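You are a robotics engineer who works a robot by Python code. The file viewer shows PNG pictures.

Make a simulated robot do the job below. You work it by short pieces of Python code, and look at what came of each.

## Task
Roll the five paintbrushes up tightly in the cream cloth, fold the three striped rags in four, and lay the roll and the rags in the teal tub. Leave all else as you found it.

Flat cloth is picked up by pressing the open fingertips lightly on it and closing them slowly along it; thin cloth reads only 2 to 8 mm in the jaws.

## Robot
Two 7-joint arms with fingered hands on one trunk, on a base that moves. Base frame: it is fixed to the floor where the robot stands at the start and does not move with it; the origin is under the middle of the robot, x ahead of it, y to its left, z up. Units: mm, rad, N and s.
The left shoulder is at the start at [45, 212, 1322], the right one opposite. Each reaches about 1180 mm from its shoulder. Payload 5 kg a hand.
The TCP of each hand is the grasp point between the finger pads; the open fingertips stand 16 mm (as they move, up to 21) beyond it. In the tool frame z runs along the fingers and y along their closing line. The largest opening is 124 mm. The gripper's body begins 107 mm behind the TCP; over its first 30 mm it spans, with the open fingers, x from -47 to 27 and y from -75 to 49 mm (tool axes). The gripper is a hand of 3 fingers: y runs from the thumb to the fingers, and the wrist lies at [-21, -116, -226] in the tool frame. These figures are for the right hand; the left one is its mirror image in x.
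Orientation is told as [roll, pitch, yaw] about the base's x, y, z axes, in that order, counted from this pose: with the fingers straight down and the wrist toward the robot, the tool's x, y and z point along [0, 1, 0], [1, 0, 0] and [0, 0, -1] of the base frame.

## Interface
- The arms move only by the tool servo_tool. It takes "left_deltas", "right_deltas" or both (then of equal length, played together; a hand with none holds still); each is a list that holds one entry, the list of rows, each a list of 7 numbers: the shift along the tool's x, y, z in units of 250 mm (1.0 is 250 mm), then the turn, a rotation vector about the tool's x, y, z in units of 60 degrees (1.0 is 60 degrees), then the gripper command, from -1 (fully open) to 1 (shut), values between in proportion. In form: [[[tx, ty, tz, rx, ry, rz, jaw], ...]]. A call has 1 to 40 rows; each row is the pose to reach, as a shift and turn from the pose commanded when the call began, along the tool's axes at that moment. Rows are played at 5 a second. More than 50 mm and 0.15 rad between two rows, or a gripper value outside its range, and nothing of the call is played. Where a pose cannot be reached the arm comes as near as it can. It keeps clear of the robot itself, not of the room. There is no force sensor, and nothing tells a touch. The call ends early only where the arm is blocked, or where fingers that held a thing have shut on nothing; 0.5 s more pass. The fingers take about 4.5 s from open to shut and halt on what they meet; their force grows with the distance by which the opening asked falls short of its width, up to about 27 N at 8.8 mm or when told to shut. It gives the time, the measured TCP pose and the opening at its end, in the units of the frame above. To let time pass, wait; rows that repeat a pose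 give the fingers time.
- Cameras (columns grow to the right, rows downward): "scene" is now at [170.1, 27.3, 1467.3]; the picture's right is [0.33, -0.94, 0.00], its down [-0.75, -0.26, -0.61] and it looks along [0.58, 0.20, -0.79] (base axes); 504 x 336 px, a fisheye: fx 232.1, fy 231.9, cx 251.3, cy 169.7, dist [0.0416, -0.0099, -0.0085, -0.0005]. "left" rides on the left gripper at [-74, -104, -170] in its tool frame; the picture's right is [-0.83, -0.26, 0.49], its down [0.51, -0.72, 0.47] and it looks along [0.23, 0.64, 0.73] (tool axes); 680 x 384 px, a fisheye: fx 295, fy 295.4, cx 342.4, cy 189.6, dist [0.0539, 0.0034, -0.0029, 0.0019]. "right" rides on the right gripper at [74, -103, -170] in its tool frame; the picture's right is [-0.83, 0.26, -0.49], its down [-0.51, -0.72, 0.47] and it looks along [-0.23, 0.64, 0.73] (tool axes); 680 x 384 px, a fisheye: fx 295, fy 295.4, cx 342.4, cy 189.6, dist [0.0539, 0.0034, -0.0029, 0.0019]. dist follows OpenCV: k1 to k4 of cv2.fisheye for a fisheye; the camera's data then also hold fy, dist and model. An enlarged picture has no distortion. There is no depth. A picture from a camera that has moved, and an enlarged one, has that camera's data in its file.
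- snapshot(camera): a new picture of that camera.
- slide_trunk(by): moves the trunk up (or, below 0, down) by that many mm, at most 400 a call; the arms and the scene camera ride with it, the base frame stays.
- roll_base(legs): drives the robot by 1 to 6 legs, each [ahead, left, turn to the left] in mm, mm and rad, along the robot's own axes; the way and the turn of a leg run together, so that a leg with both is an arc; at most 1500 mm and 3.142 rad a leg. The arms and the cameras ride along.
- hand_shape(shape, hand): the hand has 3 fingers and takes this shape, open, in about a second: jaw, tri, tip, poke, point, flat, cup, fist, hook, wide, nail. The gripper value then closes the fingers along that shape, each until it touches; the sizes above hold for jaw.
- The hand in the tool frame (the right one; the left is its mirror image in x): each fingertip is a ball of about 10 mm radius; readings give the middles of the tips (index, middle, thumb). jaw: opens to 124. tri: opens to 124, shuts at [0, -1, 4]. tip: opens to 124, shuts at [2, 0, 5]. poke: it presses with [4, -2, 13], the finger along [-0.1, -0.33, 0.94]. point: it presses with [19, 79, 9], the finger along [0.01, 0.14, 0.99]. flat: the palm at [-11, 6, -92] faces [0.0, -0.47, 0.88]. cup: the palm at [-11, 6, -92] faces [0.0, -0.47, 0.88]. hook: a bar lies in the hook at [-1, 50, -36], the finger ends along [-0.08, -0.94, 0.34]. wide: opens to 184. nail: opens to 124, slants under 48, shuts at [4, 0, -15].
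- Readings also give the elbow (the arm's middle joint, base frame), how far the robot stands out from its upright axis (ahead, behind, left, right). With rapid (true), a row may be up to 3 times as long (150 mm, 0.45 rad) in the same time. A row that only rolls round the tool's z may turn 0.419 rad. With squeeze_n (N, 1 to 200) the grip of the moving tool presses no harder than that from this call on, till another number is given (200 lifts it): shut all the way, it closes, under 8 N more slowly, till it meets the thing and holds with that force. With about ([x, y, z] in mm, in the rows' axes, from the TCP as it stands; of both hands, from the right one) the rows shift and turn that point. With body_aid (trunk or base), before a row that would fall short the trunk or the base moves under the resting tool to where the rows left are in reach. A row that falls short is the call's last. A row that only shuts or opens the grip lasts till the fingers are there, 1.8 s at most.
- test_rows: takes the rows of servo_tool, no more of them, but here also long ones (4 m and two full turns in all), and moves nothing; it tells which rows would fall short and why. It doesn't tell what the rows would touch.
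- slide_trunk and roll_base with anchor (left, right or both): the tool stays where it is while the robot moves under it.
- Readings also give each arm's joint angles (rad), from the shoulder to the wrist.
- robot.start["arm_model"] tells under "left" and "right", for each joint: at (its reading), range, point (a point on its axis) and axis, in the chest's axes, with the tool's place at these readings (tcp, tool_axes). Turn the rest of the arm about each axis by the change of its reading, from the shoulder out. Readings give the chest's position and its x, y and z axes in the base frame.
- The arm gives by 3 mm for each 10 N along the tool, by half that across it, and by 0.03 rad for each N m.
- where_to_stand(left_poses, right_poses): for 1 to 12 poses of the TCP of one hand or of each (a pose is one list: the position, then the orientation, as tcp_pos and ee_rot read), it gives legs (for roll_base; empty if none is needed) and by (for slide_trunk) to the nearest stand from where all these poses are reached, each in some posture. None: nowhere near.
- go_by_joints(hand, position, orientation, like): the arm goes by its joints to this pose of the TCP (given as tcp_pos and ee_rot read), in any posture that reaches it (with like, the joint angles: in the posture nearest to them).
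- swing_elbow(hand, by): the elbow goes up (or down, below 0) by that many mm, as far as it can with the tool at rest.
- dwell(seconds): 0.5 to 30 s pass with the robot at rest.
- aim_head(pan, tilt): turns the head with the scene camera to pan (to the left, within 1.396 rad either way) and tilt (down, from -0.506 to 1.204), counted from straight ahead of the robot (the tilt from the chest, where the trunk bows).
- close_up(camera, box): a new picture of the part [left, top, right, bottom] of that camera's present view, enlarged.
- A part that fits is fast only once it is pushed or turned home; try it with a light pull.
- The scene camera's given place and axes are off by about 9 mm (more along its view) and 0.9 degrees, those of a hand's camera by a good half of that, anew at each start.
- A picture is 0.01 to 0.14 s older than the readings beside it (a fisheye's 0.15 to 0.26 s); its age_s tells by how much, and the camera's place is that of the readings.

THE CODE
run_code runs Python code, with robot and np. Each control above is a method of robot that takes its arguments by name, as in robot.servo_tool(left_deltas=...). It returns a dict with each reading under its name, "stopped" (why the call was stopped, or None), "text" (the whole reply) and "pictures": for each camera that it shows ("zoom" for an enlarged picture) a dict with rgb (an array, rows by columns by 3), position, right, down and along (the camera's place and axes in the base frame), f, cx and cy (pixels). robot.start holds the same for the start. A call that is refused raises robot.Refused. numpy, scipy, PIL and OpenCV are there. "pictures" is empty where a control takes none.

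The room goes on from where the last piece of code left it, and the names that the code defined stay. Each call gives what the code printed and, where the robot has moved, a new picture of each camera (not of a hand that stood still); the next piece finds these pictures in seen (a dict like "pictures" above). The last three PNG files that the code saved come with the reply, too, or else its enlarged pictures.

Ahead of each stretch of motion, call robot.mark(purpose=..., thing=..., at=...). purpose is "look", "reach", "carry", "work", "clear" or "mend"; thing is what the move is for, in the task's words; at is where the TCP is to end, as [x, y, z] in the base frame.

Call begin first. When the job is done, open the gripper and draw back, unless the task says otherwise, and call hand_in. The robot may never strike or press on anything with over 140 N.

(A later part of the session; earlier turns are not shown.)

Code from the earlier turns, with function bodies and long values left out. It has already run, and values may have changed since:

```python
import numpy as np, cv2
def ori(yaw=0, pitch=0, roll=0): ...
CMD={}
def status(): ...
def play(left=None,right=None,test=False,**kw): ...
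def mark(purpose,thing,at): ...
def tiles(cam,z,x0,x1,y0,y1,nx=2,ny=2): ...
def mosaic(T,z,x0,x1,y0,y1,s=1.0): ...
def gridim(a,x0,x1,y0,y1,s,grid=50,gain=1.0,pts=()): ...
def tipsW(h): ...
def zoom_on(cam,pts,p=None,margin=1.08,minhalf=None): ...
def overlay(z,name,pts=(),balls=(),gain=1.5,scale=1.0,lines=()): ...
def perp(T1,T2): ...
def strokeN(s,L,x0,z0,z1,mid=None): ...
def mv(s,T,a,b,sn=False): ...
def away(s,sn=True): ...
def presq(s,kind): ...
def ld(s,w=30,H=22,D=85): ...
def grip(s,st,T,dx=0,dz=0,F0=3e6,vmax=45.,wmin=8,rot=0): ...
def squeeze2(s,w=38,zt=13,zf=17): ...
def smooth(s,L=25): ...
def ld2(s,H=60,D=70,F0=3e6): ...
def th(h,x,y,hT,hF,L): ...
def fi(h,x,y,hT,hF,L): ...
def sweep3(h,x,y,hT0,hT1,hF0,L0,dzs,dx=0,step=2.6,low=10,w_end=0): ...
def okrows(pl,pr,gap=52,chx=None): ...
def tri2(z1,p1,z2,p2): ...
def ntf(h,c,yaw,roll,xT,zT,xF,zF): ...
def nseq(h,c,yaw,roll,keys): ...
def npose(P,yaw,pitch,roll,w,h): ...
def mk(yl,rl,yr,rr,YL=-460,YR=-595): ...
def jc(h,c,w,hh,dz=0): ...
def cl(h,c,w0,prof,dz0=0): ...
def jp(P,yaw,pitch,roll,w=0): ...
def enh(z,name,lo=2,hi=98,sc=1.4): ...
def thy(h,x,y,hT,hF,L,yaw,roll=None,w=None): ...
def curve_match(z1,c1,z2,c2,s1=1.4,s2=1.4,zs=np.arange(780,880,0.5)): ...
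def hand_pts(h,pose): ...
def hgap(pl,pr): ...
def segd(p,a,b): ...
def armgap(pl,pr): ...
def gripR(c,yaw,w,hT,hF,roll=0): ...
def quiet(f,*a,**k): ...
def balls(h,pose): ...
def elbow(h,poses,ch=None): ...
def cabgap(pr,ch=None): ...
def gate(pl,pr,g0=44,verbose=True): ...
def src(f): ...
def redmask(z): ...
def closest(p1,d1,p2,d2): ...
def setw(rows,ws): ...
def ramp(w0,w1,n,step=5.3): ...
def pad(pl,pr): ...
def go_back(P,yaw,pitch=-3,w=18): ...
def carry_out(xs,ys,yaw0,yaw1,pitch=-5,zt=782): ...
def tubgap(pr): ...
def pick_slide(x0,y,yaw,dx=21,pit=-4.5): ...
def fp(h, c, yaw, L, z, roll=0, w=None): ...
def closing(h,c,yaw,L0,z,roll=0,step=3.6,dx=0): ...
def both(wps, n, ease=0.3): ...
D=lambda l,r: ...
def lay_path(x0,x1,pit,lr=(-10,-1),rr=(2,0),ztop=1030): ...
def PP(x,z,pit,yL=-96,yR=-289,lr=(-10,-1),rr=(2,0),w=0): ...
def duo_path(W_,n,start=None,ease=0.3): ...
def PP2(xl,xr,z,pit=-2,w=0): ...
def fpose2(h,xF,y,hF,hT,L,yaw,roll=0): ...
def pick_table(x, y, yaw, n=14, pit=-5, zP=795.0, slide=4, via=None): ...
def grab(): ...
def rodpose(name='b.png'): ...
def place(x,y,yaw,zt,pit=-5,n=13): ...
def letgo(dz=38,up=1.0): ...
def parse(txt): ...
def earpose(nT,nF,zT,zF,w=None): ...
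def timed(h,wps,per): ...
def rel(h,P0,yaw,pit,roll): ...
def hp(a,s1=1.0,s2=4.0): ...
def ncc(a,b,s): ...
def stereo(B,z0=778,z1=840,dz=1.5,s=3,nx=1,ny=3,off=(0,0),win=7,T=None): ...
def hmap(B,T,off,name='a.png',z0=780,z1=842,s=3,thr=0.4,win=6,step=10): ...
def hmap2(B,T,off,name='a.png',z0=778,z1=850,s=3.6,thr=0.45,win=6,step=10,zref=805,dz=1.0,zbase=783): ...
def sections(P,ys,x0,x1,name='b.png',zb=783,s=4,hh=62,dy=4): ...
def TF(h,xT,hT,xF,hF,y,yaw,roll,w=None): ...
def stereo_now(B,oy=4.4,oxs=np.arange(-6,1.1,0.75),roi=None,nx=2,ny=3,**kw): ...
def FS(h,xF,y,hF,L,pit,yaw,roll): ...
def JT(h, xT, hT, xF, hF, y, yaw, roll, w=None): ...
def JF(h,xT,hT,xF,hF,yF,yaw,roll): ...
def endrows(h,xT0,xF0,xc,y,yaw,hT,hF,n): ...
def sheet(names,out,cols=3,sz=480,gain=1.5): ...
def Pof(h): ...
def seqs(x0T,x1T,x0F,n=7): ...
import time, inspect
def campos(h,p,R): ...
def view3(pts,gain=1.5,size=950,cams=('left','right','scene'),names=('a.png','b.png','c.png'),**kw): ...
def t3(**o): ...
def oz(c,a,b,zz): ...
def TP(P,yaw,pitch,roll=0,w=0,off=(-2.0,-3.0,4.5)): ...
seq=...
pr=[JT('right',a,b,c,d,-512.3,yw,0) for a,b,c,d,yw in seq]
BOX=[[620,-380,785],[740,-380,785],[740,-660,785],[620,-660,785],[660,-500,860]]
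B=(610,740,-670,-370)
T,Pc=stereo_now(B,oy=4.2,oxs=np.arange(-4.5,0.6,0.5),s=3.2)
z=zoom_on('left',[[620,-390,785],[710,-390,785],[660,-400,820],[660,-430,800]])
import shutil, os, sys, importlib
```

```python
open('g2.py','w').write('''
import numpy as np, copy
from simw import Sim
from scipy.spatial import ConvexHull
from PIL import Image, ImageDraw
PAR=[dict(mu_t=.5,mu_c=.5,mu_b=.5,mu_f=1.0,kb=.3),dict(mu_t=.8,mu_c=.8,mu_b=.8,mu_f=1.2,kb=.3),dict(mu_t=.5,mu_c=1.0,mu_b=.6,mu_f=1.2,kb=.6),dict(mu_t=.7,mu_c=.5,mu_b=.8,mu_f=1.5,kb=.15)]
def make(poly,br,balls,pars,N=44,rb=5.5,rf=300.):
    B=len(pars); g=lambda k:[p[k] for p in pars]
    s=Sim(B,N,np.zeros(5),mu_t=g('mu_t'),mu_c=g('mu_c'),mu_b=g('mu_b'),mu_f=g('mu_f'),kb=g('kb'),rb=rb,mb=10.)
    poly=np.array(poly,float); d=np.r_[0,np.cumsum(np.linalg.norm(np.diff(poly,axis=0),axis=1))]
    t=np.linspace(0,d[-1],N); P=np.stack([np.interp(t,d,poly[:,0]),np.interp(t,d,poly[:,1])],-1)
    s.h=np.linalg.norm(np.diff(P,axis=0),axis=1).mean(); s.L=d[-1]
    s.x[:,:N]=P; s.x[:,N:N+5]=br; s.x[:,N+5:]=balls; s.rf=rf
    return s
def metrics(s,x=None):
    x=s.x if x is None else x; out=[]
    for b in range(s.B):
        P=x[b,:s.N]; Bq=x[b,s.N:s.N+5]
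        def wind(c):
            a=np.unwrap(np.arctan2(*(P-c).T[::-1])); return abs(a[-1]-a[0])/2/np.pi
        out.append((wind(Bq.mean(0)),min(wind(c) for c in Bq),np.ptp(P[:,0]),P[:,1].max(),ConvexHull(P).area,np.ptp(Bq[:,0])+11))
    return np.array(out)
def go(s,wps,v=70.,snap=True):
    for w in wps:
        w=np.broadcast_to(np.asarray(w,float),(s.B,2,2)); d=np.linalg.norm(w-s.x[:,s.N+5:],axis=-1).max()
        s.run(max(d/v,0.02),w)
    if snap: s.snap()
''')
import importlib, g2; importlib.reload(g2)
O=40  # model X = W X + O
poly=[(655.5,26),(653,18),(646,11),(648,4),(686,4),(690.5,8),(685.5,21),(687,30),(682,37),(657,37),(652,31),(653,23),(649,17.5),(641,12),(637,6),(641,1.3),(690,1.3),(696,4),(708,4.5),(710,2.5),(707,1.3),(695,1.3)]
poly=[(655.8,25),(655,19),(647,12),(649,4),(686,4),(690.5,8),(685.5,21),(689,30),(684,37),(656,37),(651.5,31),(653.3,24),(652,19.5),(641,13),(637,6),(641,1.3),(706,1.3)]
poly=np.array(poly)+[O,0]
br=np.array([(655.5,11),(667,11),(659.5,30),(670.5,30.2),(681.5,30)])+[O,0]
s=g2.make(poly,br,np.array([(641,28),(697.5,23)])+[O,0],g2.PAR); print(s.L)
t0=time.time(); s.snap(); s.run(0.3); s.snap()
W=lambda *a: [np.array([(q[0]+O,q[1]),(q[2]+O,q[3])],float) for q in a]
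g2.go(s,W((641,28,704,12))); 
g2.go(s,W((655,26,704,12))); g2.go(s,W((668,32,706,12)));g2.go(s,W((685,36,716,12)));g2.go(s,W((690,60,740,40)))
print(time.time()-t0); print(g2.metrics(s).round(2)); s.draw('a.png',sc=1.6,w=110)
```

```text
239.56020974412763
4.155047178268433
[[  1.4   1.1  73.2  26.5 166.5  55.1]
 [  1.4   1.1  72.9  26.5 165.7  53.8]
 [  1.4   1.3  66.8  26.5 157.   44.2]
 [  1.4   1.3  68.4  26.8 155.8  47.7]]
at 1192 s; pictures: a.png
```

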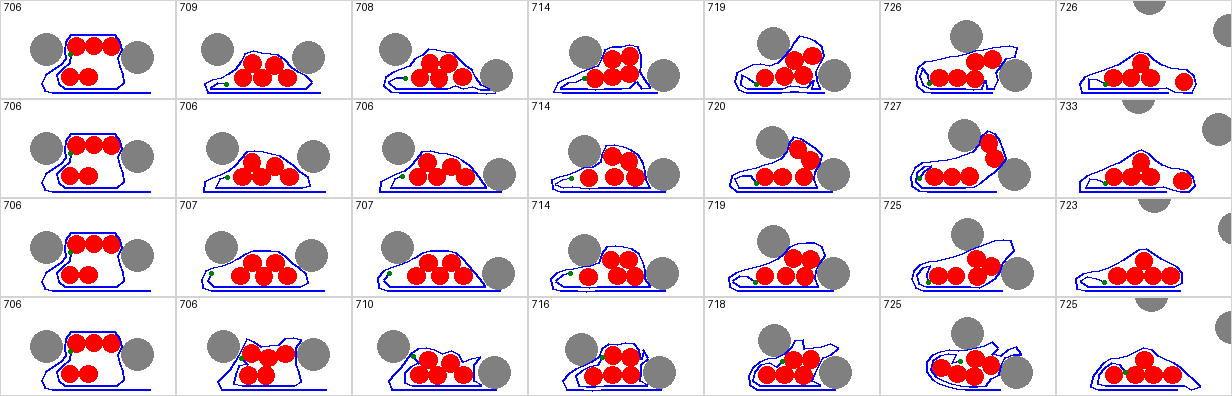

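```python
poly=np.array([(668,23.5),(660,22.5),(651,15),(646,9),(649,4),(686,4),(694,5),(696,9),(688,17),(680,25),(670,27),(658,26),(650,19),(640,12),(634,6),(638,1.3),(708,1.3)])+[O,0]
br=np.array([(656,10.7),(668,10.7),(680,10.7),(662.5,17),(674,18)])+[O,0]
br=np.array([(657,10.7),(670.5,10.7),(684,10.7),(663.5,19.4),(677,19.4)])+[O,0]
poly=np.array([(668,26.2),(661,25.8),(651,15),(646,9),(649,4),(686,4),(694,5),(695,10),(688,19),(682,27),(672,29),(659,28.3),(649,18),(640,12),(635,6),(639,1.3),(708,1.3)])+[O,0]
import copy
s0=g2.make(poly,br,np.array([(600,80),(760,80)])+[O,0],g2.PAR); print(s0.L); s0.run(0.4); print(g2.metrics(s0).round(2))
def fresh():
    s=copy.deepcopy(s0); s.frames=[]; s.snap(); return s
def ext(s):
    b=s.br(); return b[:,:,0].min(1)-5.5,b[:,:,0].max(1)+5.5,b[:,:,1].max(1)+5.5
def BB(s,xT,hT,xF,hF):
    f=lambda a:np.broadcast_to(np.asarray(a,float),(s.B,))
    return np.stack([np.stack([f(xT),f(hT)],-1),np.stack([f(xF),f(hF)],-1)],1)
def jump(s,b): s.setf(b+np.array([0,40])); g2.go(s,[b],v=150,snap=False)
def lift(s): g2.go(s,[s.x[:,s.N+5:]+np.array([0,35])],v=150,snap=False); s.run(0.15); s.snap()
lift2=lift
s=fresh(); t0=time.time()
# back roll with the fingers rising at the far side
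r_,f_,h_=ext(s); jump(s,BB(s,r_-80,40,f_+16,13)); g2.go(s,[BB(s,r_-80,40,f_+4,13),BB(s,r_-80,40,f_-25,24)]); g2.go(s,[BB(s,r_-80,60,f_-15,50)],snap=False); s.run(.15); s.snap()
r_,f_,h_=ext(s); tail=s.x[:,s.N-1,0]; print(r_,f_,tail)
jump(s,BB(s,tail-28,14.5,tail-6,11.6)); s.snap()
g2.go(s,[BB(s,f_-10,15,tail-6,11.6)]); g2.go(s,[BB(s,f_-30,15,tail-6,11.6)]); g2.go(s,[BB(s,f_-25,45,tail-6,50)],snap=False); s.run(.15); s.snap()
print(time.time()-t0); print(g2.metrics(s).round(2)); s.draw('a.png',sc=1.5,w=130)
```

```text
238.30566767790452
[[  1.6   1.5  68.2  28.9 162.   44.4]
 [  1.5   1.4  69.8  26.9 160.6  44. ]
 [  1.4   1.2  75.7  26.3 172.3  46. ]
 [  1.4   1.4  70.5  23.9 162.8  51.2]]
[643.  659.1 644.3 645.7] [700.8 697.4 699.1 696.3] [733.9 743.2 736.  720.8]
7.786415100097656
[[  1.4   1.   93.6  26.7 203.7  46.2]
 [  1.3   1.1 120.7  26.8 259.2  41.1]
 [  1.5   0.7 109.2  26.4 235.6  36.9]
 [  1.4   1.1  73.1  27.5 168.1  50.9]]
at 1192 s; pictures: a.png
```

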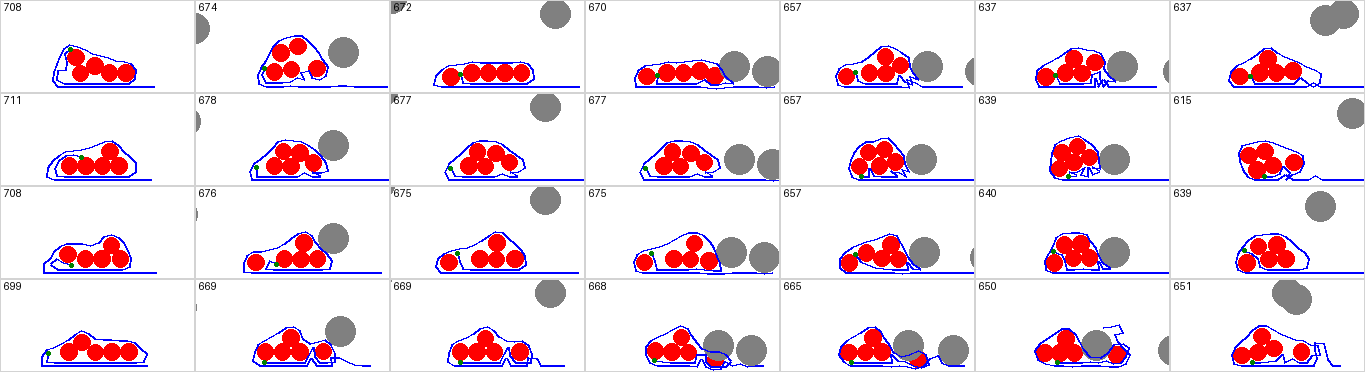

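```python
open('g3.py','w').write('''
import numpy as np, copy
from g2 import *
O=20
def start(pars):
    br=np.array([(657,10.8),(669,10.8),(681,10.8),(663,20.1),(675,20.1)])+[O,0]
    poly=np.array([(668,27),(660,26.5),(651,15),(646,9),(649,4),(686,4),(694,5),(695,10),(688,19),(681,27),(672,30),(659,29),(649,18),(640,12),(633,6),(638,1.3),(708,1.3)])+[O,0]
    s=make(poly,br,np.array([(600,80),(760,80)])+[O,0],pars,N=40)
    for k in range(60): s.run(0.002); s.v*=0; s.w*=0
    s.run(0.15); s.snap(); return s
def ext(s):
    b=s.br(); P=s.x[:,:s.N]; return P[:,:,0].min(1),b[:,:,0].min(1)-5.5,b[:,:,0].max(1)+5.5,b[:,:,1].max(1)+5.5
def BB(s,xT,hT,xF,hF):
    f=lambda a:np.broadcast_to(np.asarray(a,float),(s.B,))
    return np.stack([np.stack([f(xT),f(hT)],-1),np.stack([f(xF),f(hF)],-1)],1)
def jump(s,b): s.setf(b+np.array([0,22])); s.run(0.16,b)
def up(s,d=(-4,25,4,25)): s.run(0.15,s.x[:,s.N+5:]+np.array(d,float).reshape(2,2)); s.setf(np.array([(0,200),(50,200.)])); s.run(0.15); s.snap()
def cycle(s,p,snap=True):
    # p: B x 10
    n,r,f,h=ext(s); p=np.broadcast_to(p,(s.B,p.shape[-1])).T
    jump(s,BB(s,np.minimum(n-6,r-13),11.5,f+16,p[0]))
    xF=f+12-p[1]; xT=xF-p[2]
    go(s,[BB(s,0.5*(xT+np.minimum(n-6,r-13)),11.5+(p[3]-11.5)*0.3,f+13-p[1]*0.5,0.5*(p[0]+14)),BB(s,xT,p[3],xF,14)],v=60,snap=snap)
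    go(s,[BB(s,xT+p[4],p[5],xF+p[6],14.5)],v=60,snap=snap)
    go(s,[BB(s,xT+p[4]+p[7],p[8],xF+p[6]+p[9],14.5)],v=60,snap=False)
    up(s)
''')
import g3; importlib.reload(g3)
t0=time.time()
G=[np.array([14,0,48,14,10,27,12,20,33,14.]),np.array([14,0,46,22,10,30,8,15,34,12.]),np.array([24,12,48,12,10,26,18,18,32,14.])]
s=g3.start(g2.PAR*3); p=np.repeat(np.array(G),4,0)
for k in range(3): g3.cycle(s,p)
print(time.time()-t0); print(g2.metrics(s).round(2)); s.draw('a.png',sc=1.35,w=105,hh=56)
```

```text
23.662523984909058
[[  1.6   1.6  69.5  29.9 159.5  35.6]
 [  1.7   1.6  64.2  28.4 155.6  41.8]
 [  1.8   1.4  57.   30.8 143.2  48.2]
 [  1.5   1.4  71.2  27.  161.   39.7]
 [  1.7   1.   70.9  27.2 168.4  53.8]
 [  1.7   1.6  60.4  26.7 146.3  40.9]
 [  0.2   1.1  64.2  26.  151.   54.4]
 [  1.4   1.1  84.1  26.7 184.   56.8]
 [  1.6   1.4  56.4  28.3 138.3  43.7]
 [  1.8   1.6  56.7  27.8 144.8  39.8]
 [  1.6   1.5  64.5  26.8 151.2  36.1]
 [  1.3   1.2  53.7  28.4 134.8  32.2]]
at 1192 s; pictures: a.png
```

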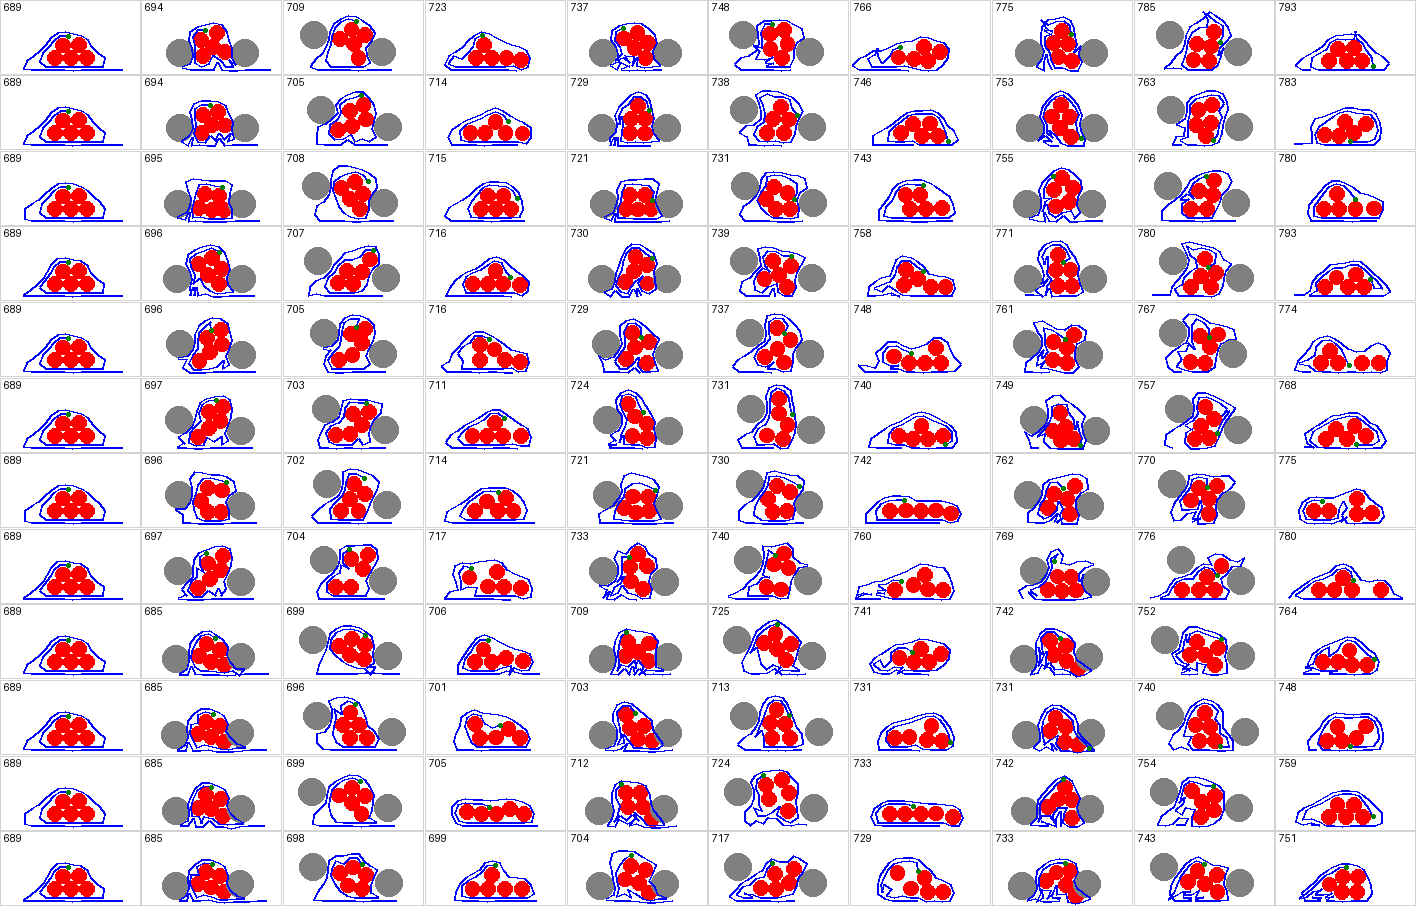

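```python
open('g4.py','w').write('''
from g3 import *
def pushback(s,d,h=14.5,pin=False,h1=None):
    n,r,f,H=ext(s)
    xF=f+(60 if pin is False else 14)
    s.setf(BB(s,f+14,h+22,0,200)); s.run(0.16,BB(s,f+14,h,0,200))
    go(s,[BB(s,f+10-d,h if h1 is None else h1,0,200)],v=60)
    up(s,(12,22,0,0))
def stroke(s,dl,top,back=0,down=8,snap=True,h0=11.5):
    n,r,f,H=ext(s); H=H+4.8; ht=H+10-dl
    x0=r-16
    s.setf(BB(s,x0,h0+22,0,200)); s.run(0.16,BB(s,x0,h0,0,200))
    k=ht-h0
    go(s,[BB(s,x0+5+0.45*k,h0+0.5*k,0,200),BB(s,x0+5+1.15*k,h0+0.85*k,0,200),BB(s,x0+5+1.8*k,ht,0,200)],v=70,snap=snap)
    go(s,[BB(s,x0+5+1.8*k+top,ht-down,0,200)],v=70,snap=snap)
    up(s,(10,25,0,0))
''')
import g4; importlib.reload(g4)
t0=time.time()
s=g3.start(g2.PAR*3)
g4.pushback(s,45)
dl=np.repeat([2,5,8],4)
for k in range(2): g4.stroke(s,dl,35)
print(time.time()-t0); print(g2.metrics(s).round(2)); s.draw('a.png',sc=1.35,w=115,hh=56)
```

```text
23.283442497253418
[[  1.6   1.5  64.5  19.9 148.5  54.7]
 [  1.4   1.3  57.   27.3 139.2  44.5]
 [  1.8   1.3  61.   28.9 149.3  46.6]
 [  1.5   1.3  68.5  28.3 161.4  46.6]
 [  1.6   1.4  66.4  22.9 153.8  55.7]
 [  1.6   1.3  73.7  27.8 167.7  44.6]
 [  1.8   1.6  58.6  29.1 142.9  44.7]
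 [  1.6   1.4  63.   20.3 145.7  54.2]
 [  1.6   1.5  64.3  26.8 151.2  50.8]
 [  1.6   1.4  55.7  26.6 139.4  47.4]
 [  1.6   1.5  65.3  20.1 148.2  54.7]
 [  1.6   1.4  70.1  26.5 161.4  40.4]]
at 1192 s; pictures: a.png
```

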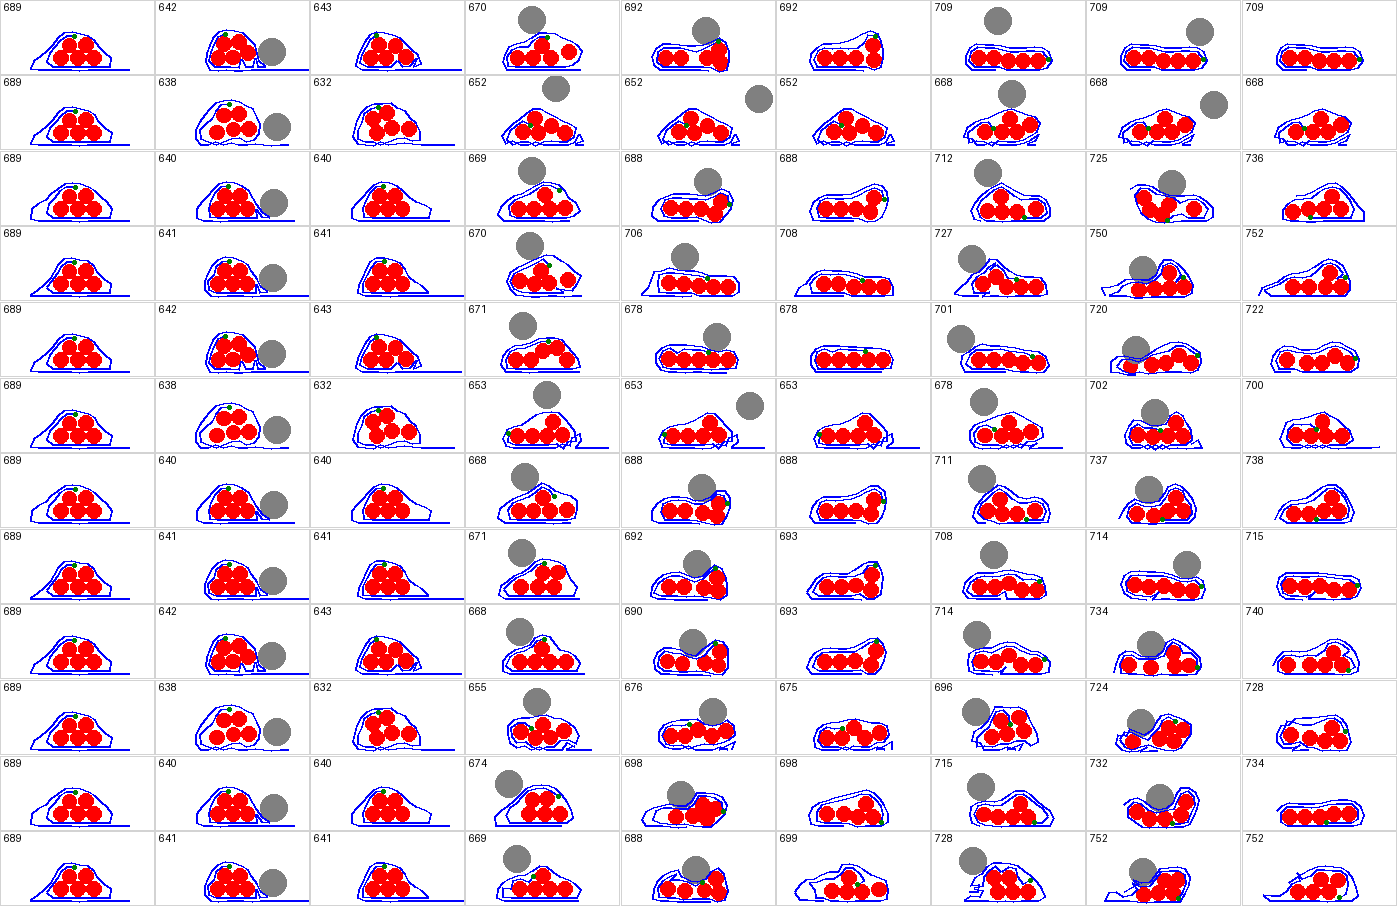

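```python
open('g5.py','w').write('''
from g3 import *
WALL=857.
def startw(pars,d0):
    s=start(pars); s.frames=[]
    s.x[:,:s.N+5,0]+=(WALL-np.broadcast_to(d0,(s.B,))-s.x[:,s.N-1,0])[:,None]; s.setf(np.array([(0,200),(50,200.)])); s.snap(); return s
def one(s,pts,v=60,lift=(-12,22,0,0),snaps=None):
    x,h=pts[0]; s.setf(BB(s,x,np.asarray(h)+22,0,200)); s.run(0.16,BB(s,x,h,0,200))
    for k,(x,h) in enumerate(pts[1:]): go(s,[BB(s,x,h,0,200)],v=v,snap=(snaps is None or k in snaps))
    up(s,lift)
''')
import g5; importlib.reload(g5)
t0=time.time(); WL=857
s=g5.startw(g2.PAR*3,8.)
n,r_,f_,H=g3.ext(s)
h1=np.repeat([12,16,20],4); h2=np.repeat([13,22,30],4); x2=np.repeat([44,40,34],4)
g5.one(s,[(n-10,11.5),(WL-65,np.minimum(h1,14)),(WL-52,h1),(WL-x2,h2)])
n,r_,f_,H=g3.ext(s)
g5.one(s,[(n-10,11.5),(WL-52,13),(WL-x2,h2)])
print(time.time()-t0); print(g2.metrics(s).round(2)); s.draw('a.png',sc=1.5,w=110,hh=56)
```

```text
13.28101634979248
[[  1.3   1.   61.2  30.  152.9  47. ]
 [  1.4   1.3  66.6  27.7 157.3  50. ]
 [  1.4   1.2  63.2  25.  155.6  49.4]
 [  1.5   0.9  62.   27.2 154.4  52.5]
 [  1.4   1.3  64.7  28.9 156.4  44.9]
 [  1.4   1.3  62.9  28.1 151.3  40.9]
 [  1.4   1.3  62.   27.4 153.8  41.6]
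 [  1.4   1.4  63.8  26.3 152.   45.3]
 [  1.5   1.3  57.6  36.7 156.7  28.9]
 [  1.4   1.2  56.7  29.  147.8  49.6]
 [  1.7   1.3  60.3  29.2 151.   35.9]
 [  1.4   1.2  60.9  29.9 154.3  55.5]]
at 1192 s; pictures: a.png
```

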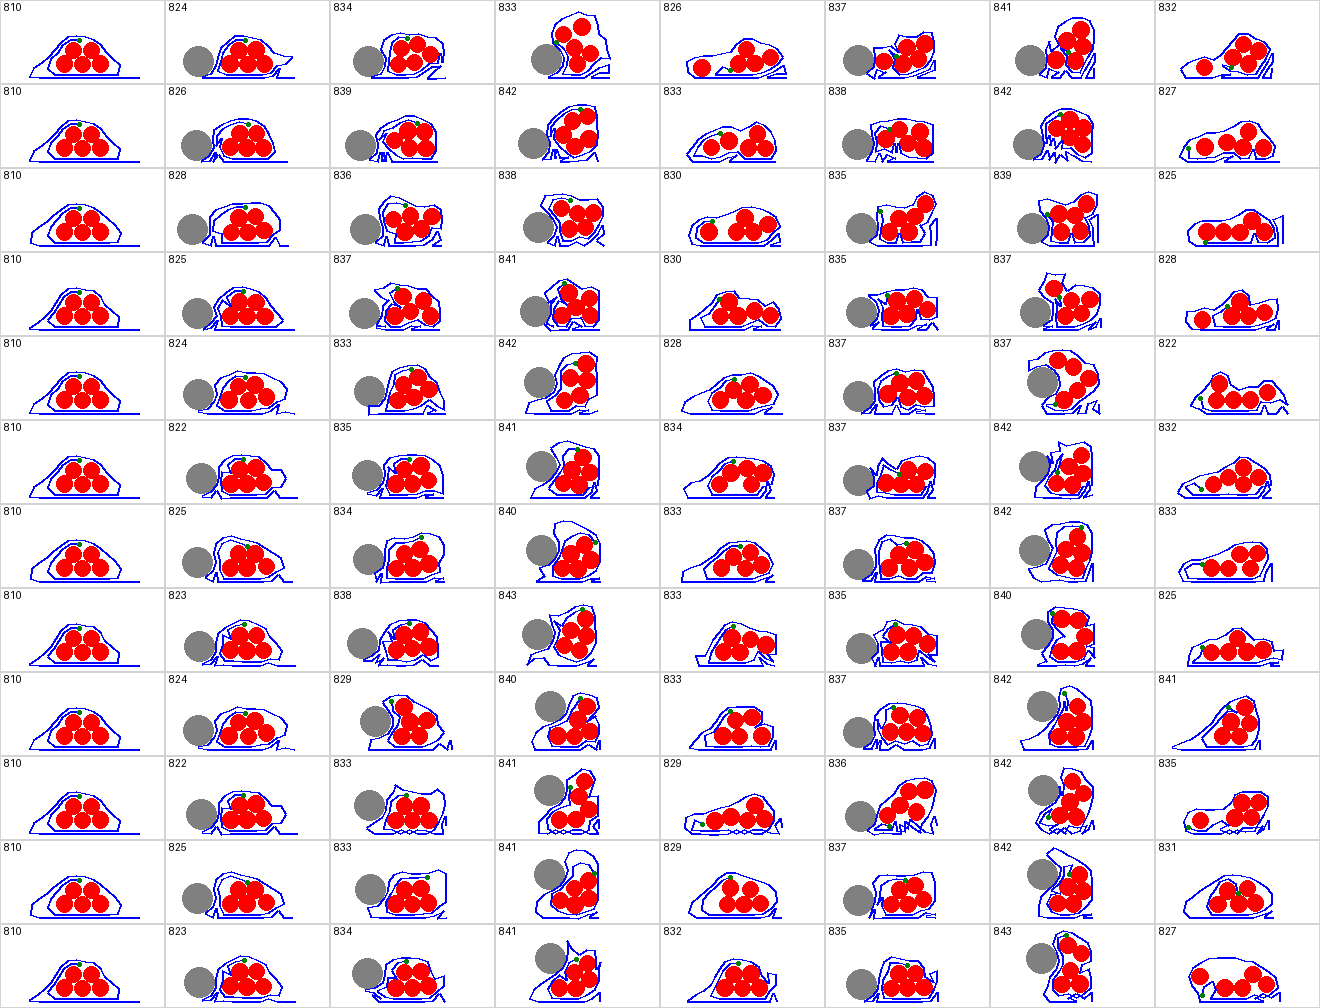

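```python
open('g6.py','w').write('''
from g3 import *
from g4 import stroke
def spiral(turns,x0=660,L=256,gap=0.):
    # tight spiral round a 3+2 heap, tail leaving the bottom toward +X
    c=np.array([(-11.1,0),(0,0),(11.1,0),(-5.55,9.65),(5.55,9.65)])
    th=np.linspace(0,turns*2*np.pi,int(turns*120)); a=-np.pi/2-(th[-1]-th)   # ends at the bottom, runs counter-clockwise
    nn=np.stack([np.cos(a),np.sin(a)],-1); k=np.argmax(nn@c.T+1e-6*(np.stack([-nn[:,1],nn[:,0]],-1)@c.T),1)
    off=5.5+1.25+gap+2.5*th/(2*np.pi); P=c[k]+nn*off[:,None]
    z0=P[-1,1]-1.25; P=P-[0,z0]; c=c-[0,z0]
    l=np.linalg.norm(np.diff(P,axis=0),axis=1).sum(); P=np.vstack([P,P[-1]+[max(L-l,1),0]])
    return P+[x0,0],c+[x0,0]
def starts(turns,pars,**kw):
    P,c=spiral(turns,**kw); s=make(P,c,np.array([(0,200),(50,200.)]),pars,N=40)
    for k in range(60): s.run(0.002); s.v*=0; s.w*=0
    s.run(0.15); s.snap(); return s
''')
import g6; importlib.reload(g6)
t0=time.time()
for tn,nm in ((1.05,'a.png'),(1.45,'b.png')):
    s=g6.starts(tn,g2.PAR*2,x0=630,gap=0.6)
    dl=np.repeat([3,7],4)
    for k in range(3): g4.stroke(s,dl,30,snap=(k==0))
    print(time.time()-t0); print(g2.metrics(s).round(2)); s.draw(nm,sc=1.5,w=130,hh=56)
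```

```text
14.730782508850098
[[  2.    2.   53.8  31.8 148.1  39.4]
 [  1.8   1.3  68.   28.3 157.7  43.2]
 [  1.9   1.9  45.   33.6 125.2  35.9]
 [  1.8   1.6  60.2  30.2 152.2  43. ]
 [  1.9   1.7  55.8  30.5 141.5  46.6]
 [  1.9   1.9  57.6  29.9 143.9  43.4]
 [  1.8   1.7  54.5  30.7 139.6  32.9]
 [  1.7   1.5  72.2  20.  163.2  55. ]]
31.81841206550598
[[  1.5   1.4  51.6  28.6 130.6  41.7]
 [  2.2   2.   41.9  33.7 126.3  32.7]
 [  2.2   2.1  49.3  29.6 129.3  34.6]
 [  1.4   1.3  71.3  19.6 162.7  55.1]
 [  1.6   1.5  55.6  27.4 141.3  44.7]
 [  1.8   1.7  57.5  30.9 145.   39.6]
 [  2.    2.   53.   34.3 144.6  31.9]
 [  1.9   1.7  51.   30.6 130.7  38.9]]
at 1192 s; pictures: a.png, b.png
```

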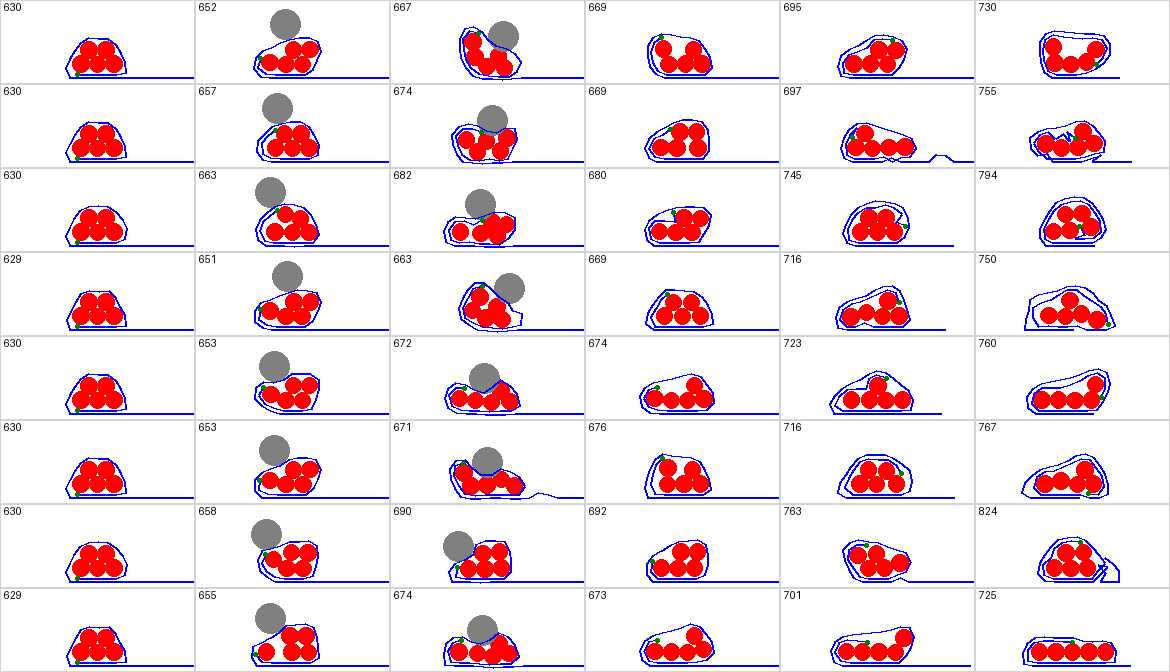

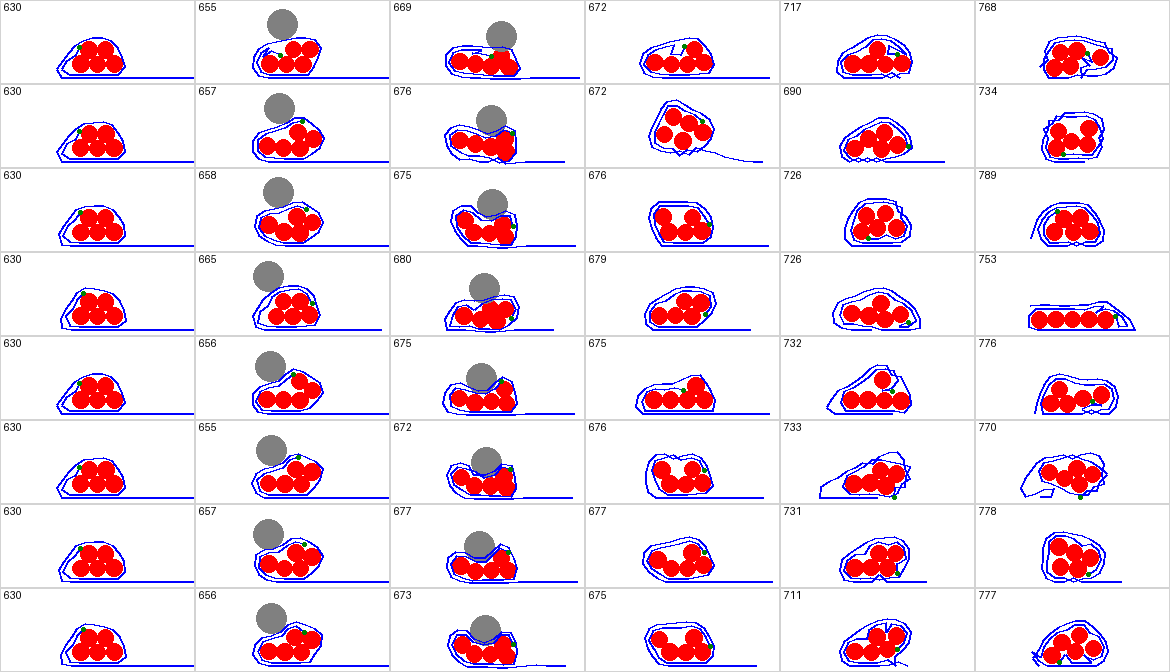

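```python
open('g7.py','w').write('''
from g3 import *
def pinpath(s,pts,v=80,snaps=None):
    for k,p in enumerate(pts):
        p=np.broadcast_to(np.asarray(p,float),(s.B,2)); p0=s.x[:,s.pi] if s.pin is None else s.pin
        s.run(max(np.linalg.norm(p-p0,axis=1).max()/v,0.02),None,p)
        if snaps is None or k in snaps: s.snap()
def drawf(s,name,x0,x1,hh=85,sc=1.0,fr=None):
    fr=fr or s.frames; w=x1-x0; im=Image.new('RGB',(int(w*sc)*len(fr),int(hh*sc)*s.B),'white')
    for k,x in enumerate(fr):
        for b in range(s.B):
            t=Image.new('RGB',(int(w*sc),int(hh*sc)),'white');dd=ImageDraw.Draw(t)
            P=np.stack([(x[b,:,0]-x0)*sc,(hh-3-x[b,:,1])*sc],-1)
            for i in range(s.N,s.C):
                r=s.r[i]*sc;dd.ellipse([*(P[i]-r),*(P[i]+r)],fill='red' if i<s.N+5 else 'gray')
            dd.line([tuple(p) for p in P[:s.N]],fill='blue',width=1);dd.ellipse([*(P[0]-2),*(P[0]+2)],fill='green');dd.ellipse([*(P[s.pi]-2),*(P[s.pi]+2)],fill='black');dd.rectangle([0,0,t.width-1,t.height-1],outline='lightgray')
            im.paste(t,(k*int(w*sc),b*int(hh*sc)))
    im.save(name)
''')
import g7; importlib.reload(g7)
t0=time.time()
s=g3.start(g2.PAR*2); s.setf(np.array([(0,200),(50,200.)])); s.pi=int(np.argmin(s.x[0,:s.N,0])); print(s.pi,s.x[0,s.pi])
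Oo=20
A=[(645,35),(680,58),(720,62),(750,58),(775,50),(740,65),(700,50),(680,25)]
Bp=[(645,30),(680,42),(720,42),(750,40),(780,36),(745,55),(705,45),(685,20)]
pts=[np.repeat(np.array([a,b],float)+[Oo,0],4,0) for a,b in zip(A,Bp)]
g7.pinpath(s,pts); s.run(0.4); s.snap()
print(time.time()-t0); print(g2.metrics(s).round(2)); g7.drawf(s,'a.png',640,815,sc=1.45,hh=75,fr=s.frames[1:6]); g7.drawf(s,'b.png',640,815,sc=1.45,hh=75,fr=s.frames[6:])
```

```text
27 [654.1   1.9]
13.430391073226929
[[  1.4   1.   70.8  27.1 166.9  55.1]
 [  1.4   1.3  44.8  31.7 125.6  33.8]
 [  1.3   1.   51.9  32.3 139.9  45.2]
 [  1.5   1.4  47.3  30.4 132.   33. ]
 [  1.6   1.1  70.9  29.6 164.   43.8]
 [  1.3   1.1  65.   24.3 154.8  47.6]
 [  1.5   1.1  91.   27.5 199.1  44. ]
 [  0.9   0.7  62.4  30.7 152.6  50.2]]
at 1192 s; pictures: a.png, b.png
```

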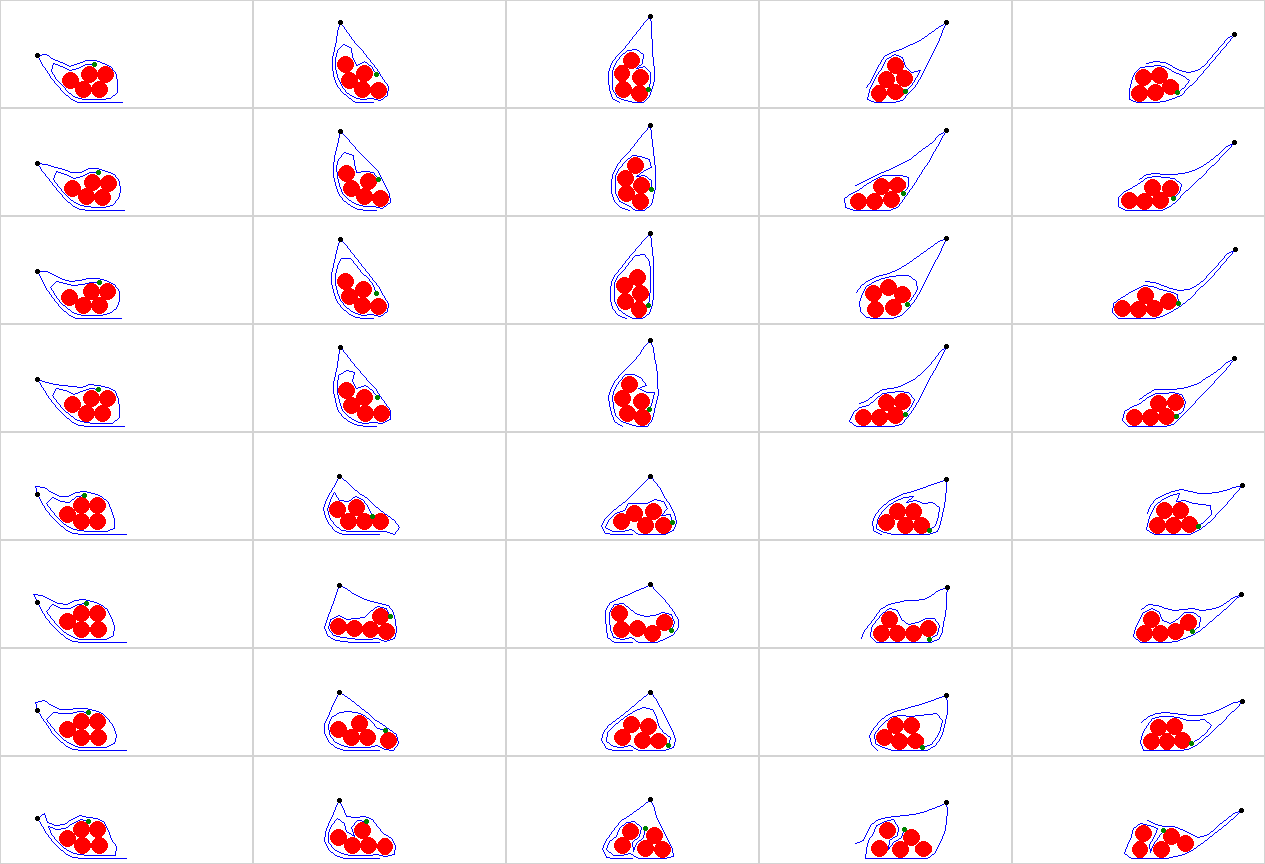

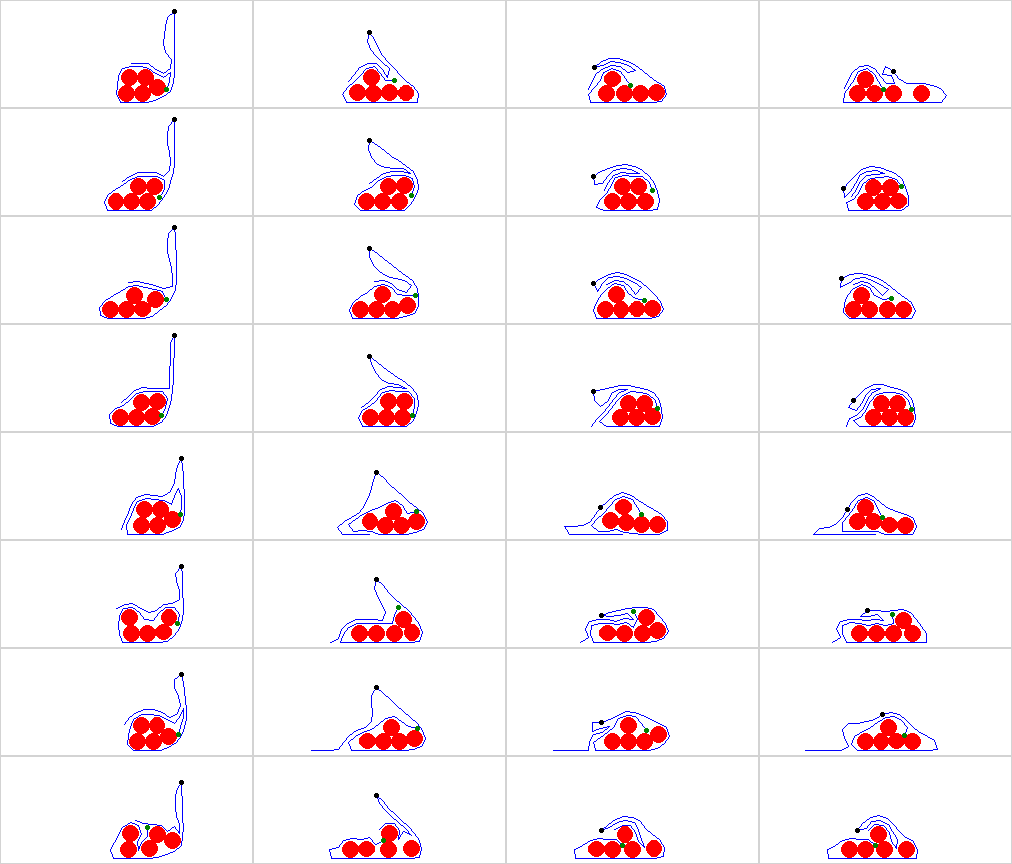

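```python
def TH(x,y,z,yaw,pitch,w,roll=0,h='right'):
    # pose with the thumb ball's centre at (x,y,z)
    R=ori(yaw,pitch,roll); b=balls(h,(np.zeros(3),R,w))[2]
    return (np.array([x,y,z],float)-b,R,w)
print(balls('right',tuple(CMD['right'])).round(1))
ws=[39,44,49,54,59,62,62]; ps=[4.5,3.5,1,-3,-7,-10,-12]
pr1=[TH(643,-516,813.3,6,p_,w_) for p_,w_ in zip(ps,ws)]
print(balls('right',pr1[-1]).round(1)); gate([tuple(CMD['left'])],pr1)
tt=np.linspace(0,1,16)
pr2=[TH(645+100*t,-516+8.5*t,807,5,-12-18*min(1,t*1.5),62+13*min(1,t*1.5)) for t in tt]
print(np.round([balls('right',q)[0] for q in pr2[::3]])); gate([tuple(CMD['left'])],pr1+pr2)
```

```text
[[ 695.9 -500.3  809. ]
 [ 699.2 -525.1  808.9]
 [ 642.5 -515.4  814.5]]
[[ 722.5 -498.6  829.5]
 [ 725.6 -523.4  829.6]
 [ 643.  -516.   813.3]]
left err 0.0 margin [1.18, 0.76, 0.66, 0.91, 1.69, 1.38, 2.31] elbowY 280.0 wristY -126.0 max dw 0.0
right err 0.2 margin [1.77, 1.23, 2.0, 0.97, 1.92, 0.99, 2.99] elbowY -564.0 wristY -550.0 max dw 5.0
camgap 284 | hgap 181 arm 270 cab 228 -> True
[[ 725. -500.  823.]
 [ 747. -498.  832.]
 [ 768. -496.  841.]
 [ 787. -495.  851.]
 [ 807. -493.  854.]
 [ 827. -491.  854.]]
left err 0.0 margin [1.18, 0.76, 0.66, 0.91, 1.69, 1.38, 2.31] elbowY 280.0 wristY -126.0 max dw 0.0
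right err 0.2 margin [1.76, 1.14, 2.0, 0.97, 1.84, 0.99, 2.8] elbowY -564.0 wristY -550.0 max dw 5.0
camgap 284 | hgap 173 arm 265 cab 215 -> True
at 1192 s; pictures: none, as the robot has not moved
```

```python
mark('work','roll of paintbrushes',pr1[-1][0])
r=play(None,pr1,squeeze_n=10)
status(); print(tipsW('right'))
time.sleep(1.5)
B=(610,740,-670,-370)
T,Pc=stereo_now(B,oy=4.2,oxs=np.arange(-3.5,0.6,0.5),s=3.2)
view3([[620,-380,785],[740,-380,785],[740,-660,785],[620,-660,785],[660,-500,840]],gain=1.6,cams=('left','scene'),names=('b.png','c.png'))
```

```text
left W [ 670.  -244.5  937. ] ypr [-56.7   0.2  -4.8] w 39.8 | cmd-meas [-0.  -0.5 -2. ] [-0.3  0.  -0.3] elbow [ 551.  280. 1314.] q [1.79, 0.35, -1.91, 1.61, 1.17, -0.63, 0.7]
right W [ 682.4 -512.   826.2] ypr [  5.9 -12.1   0.1] w 58.6 | cmd-meas [-0.   0.1  0.5] [-0.1  0.1  0.1] elbow [  83. -563. 1053.] q [0.61, 0.86, -0.46, 1.54, 0.93, -0.69, -0.01]
t 1193.5 stopped None trunk [-528.0, 35.0]
[[ 722.2 -499.9  830.1]
 [ 725.1 -524.   830.5]
 [ 643.1 -515.6  813.6]]
[[565.0, -188.0, 1116.0], [539.0, -450.0, 970.0]]
[(0.642, -3.5), (0.608, -3.0), (0.595, -2.5), (0.587, -2.0), (0.597, -1.5), (0.59, -1.0), (0.583, -0.5), (0.585, 0.0), (0.587, 0.5)]
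at 1193 s; pictures: scene, right, a.png, b.png, c.png
```

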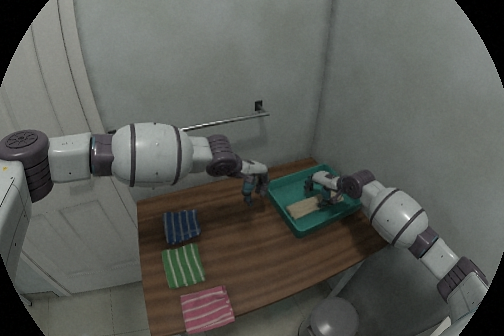

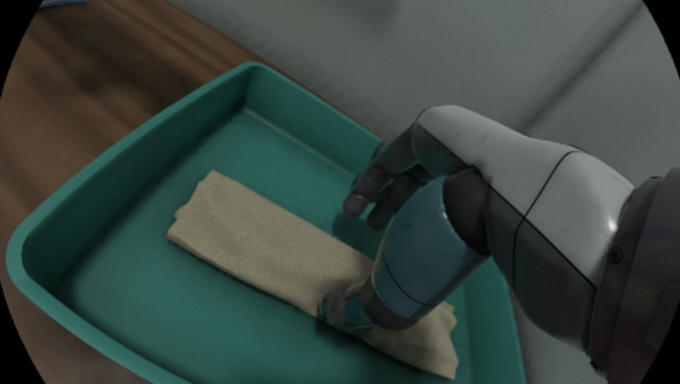

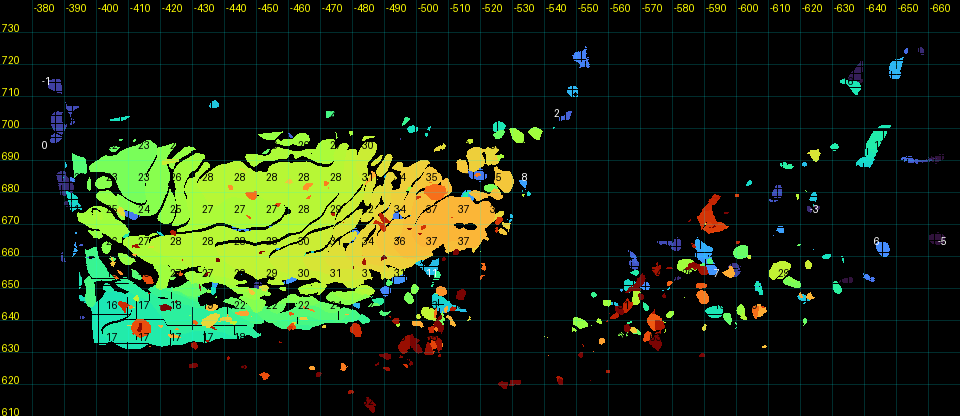

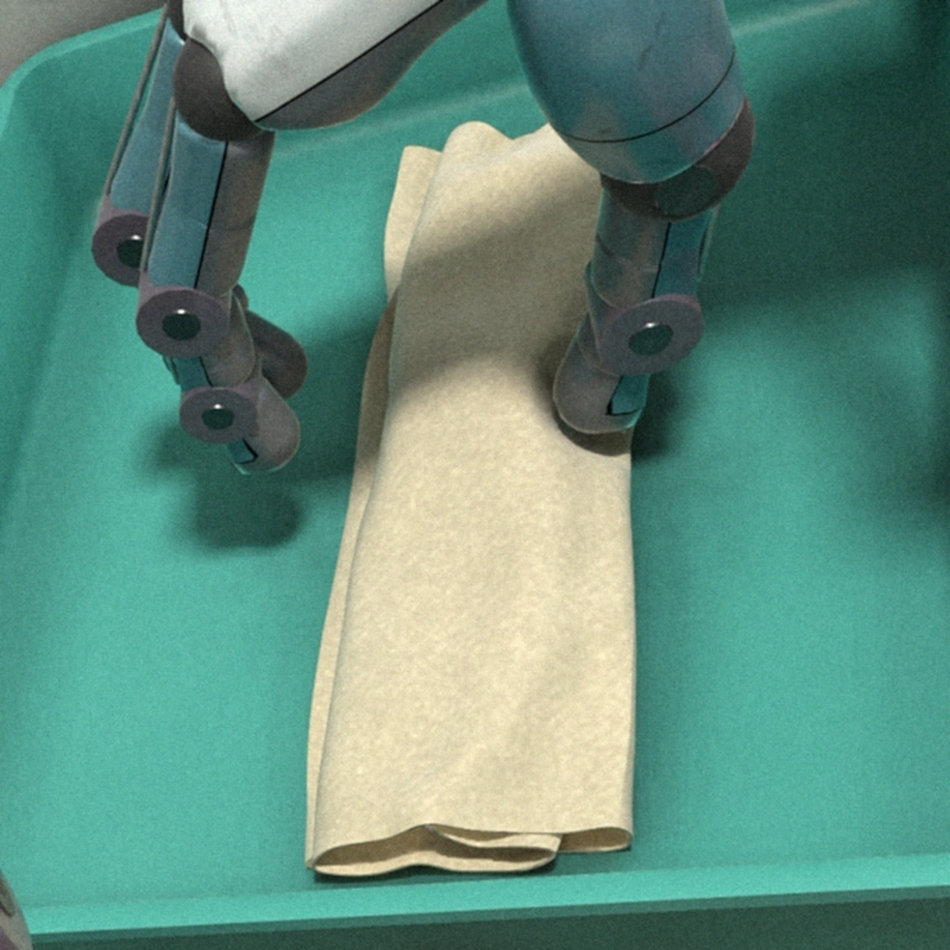

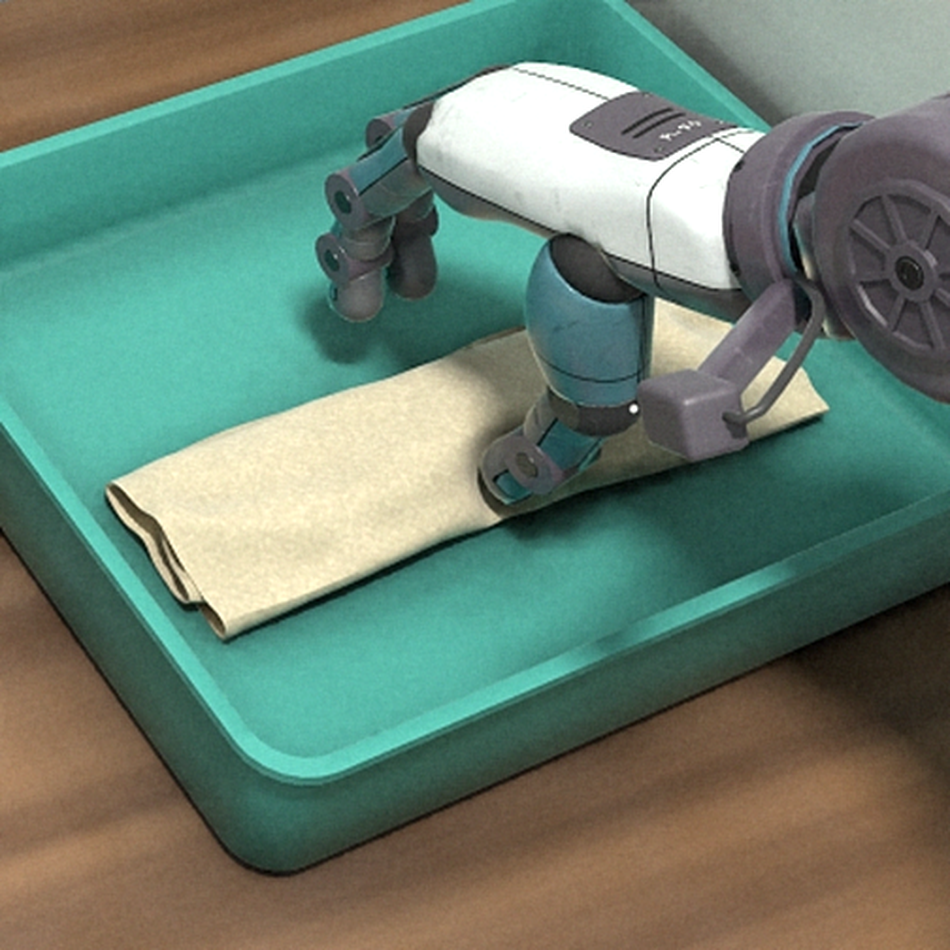

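```python
view3([[625,-385,785],[710,-385,785],[660,-400,820],[660,-430,800]],gain=1.6)
```

```text
at 1193 s; pictures: a.png, b.png, c.png
```

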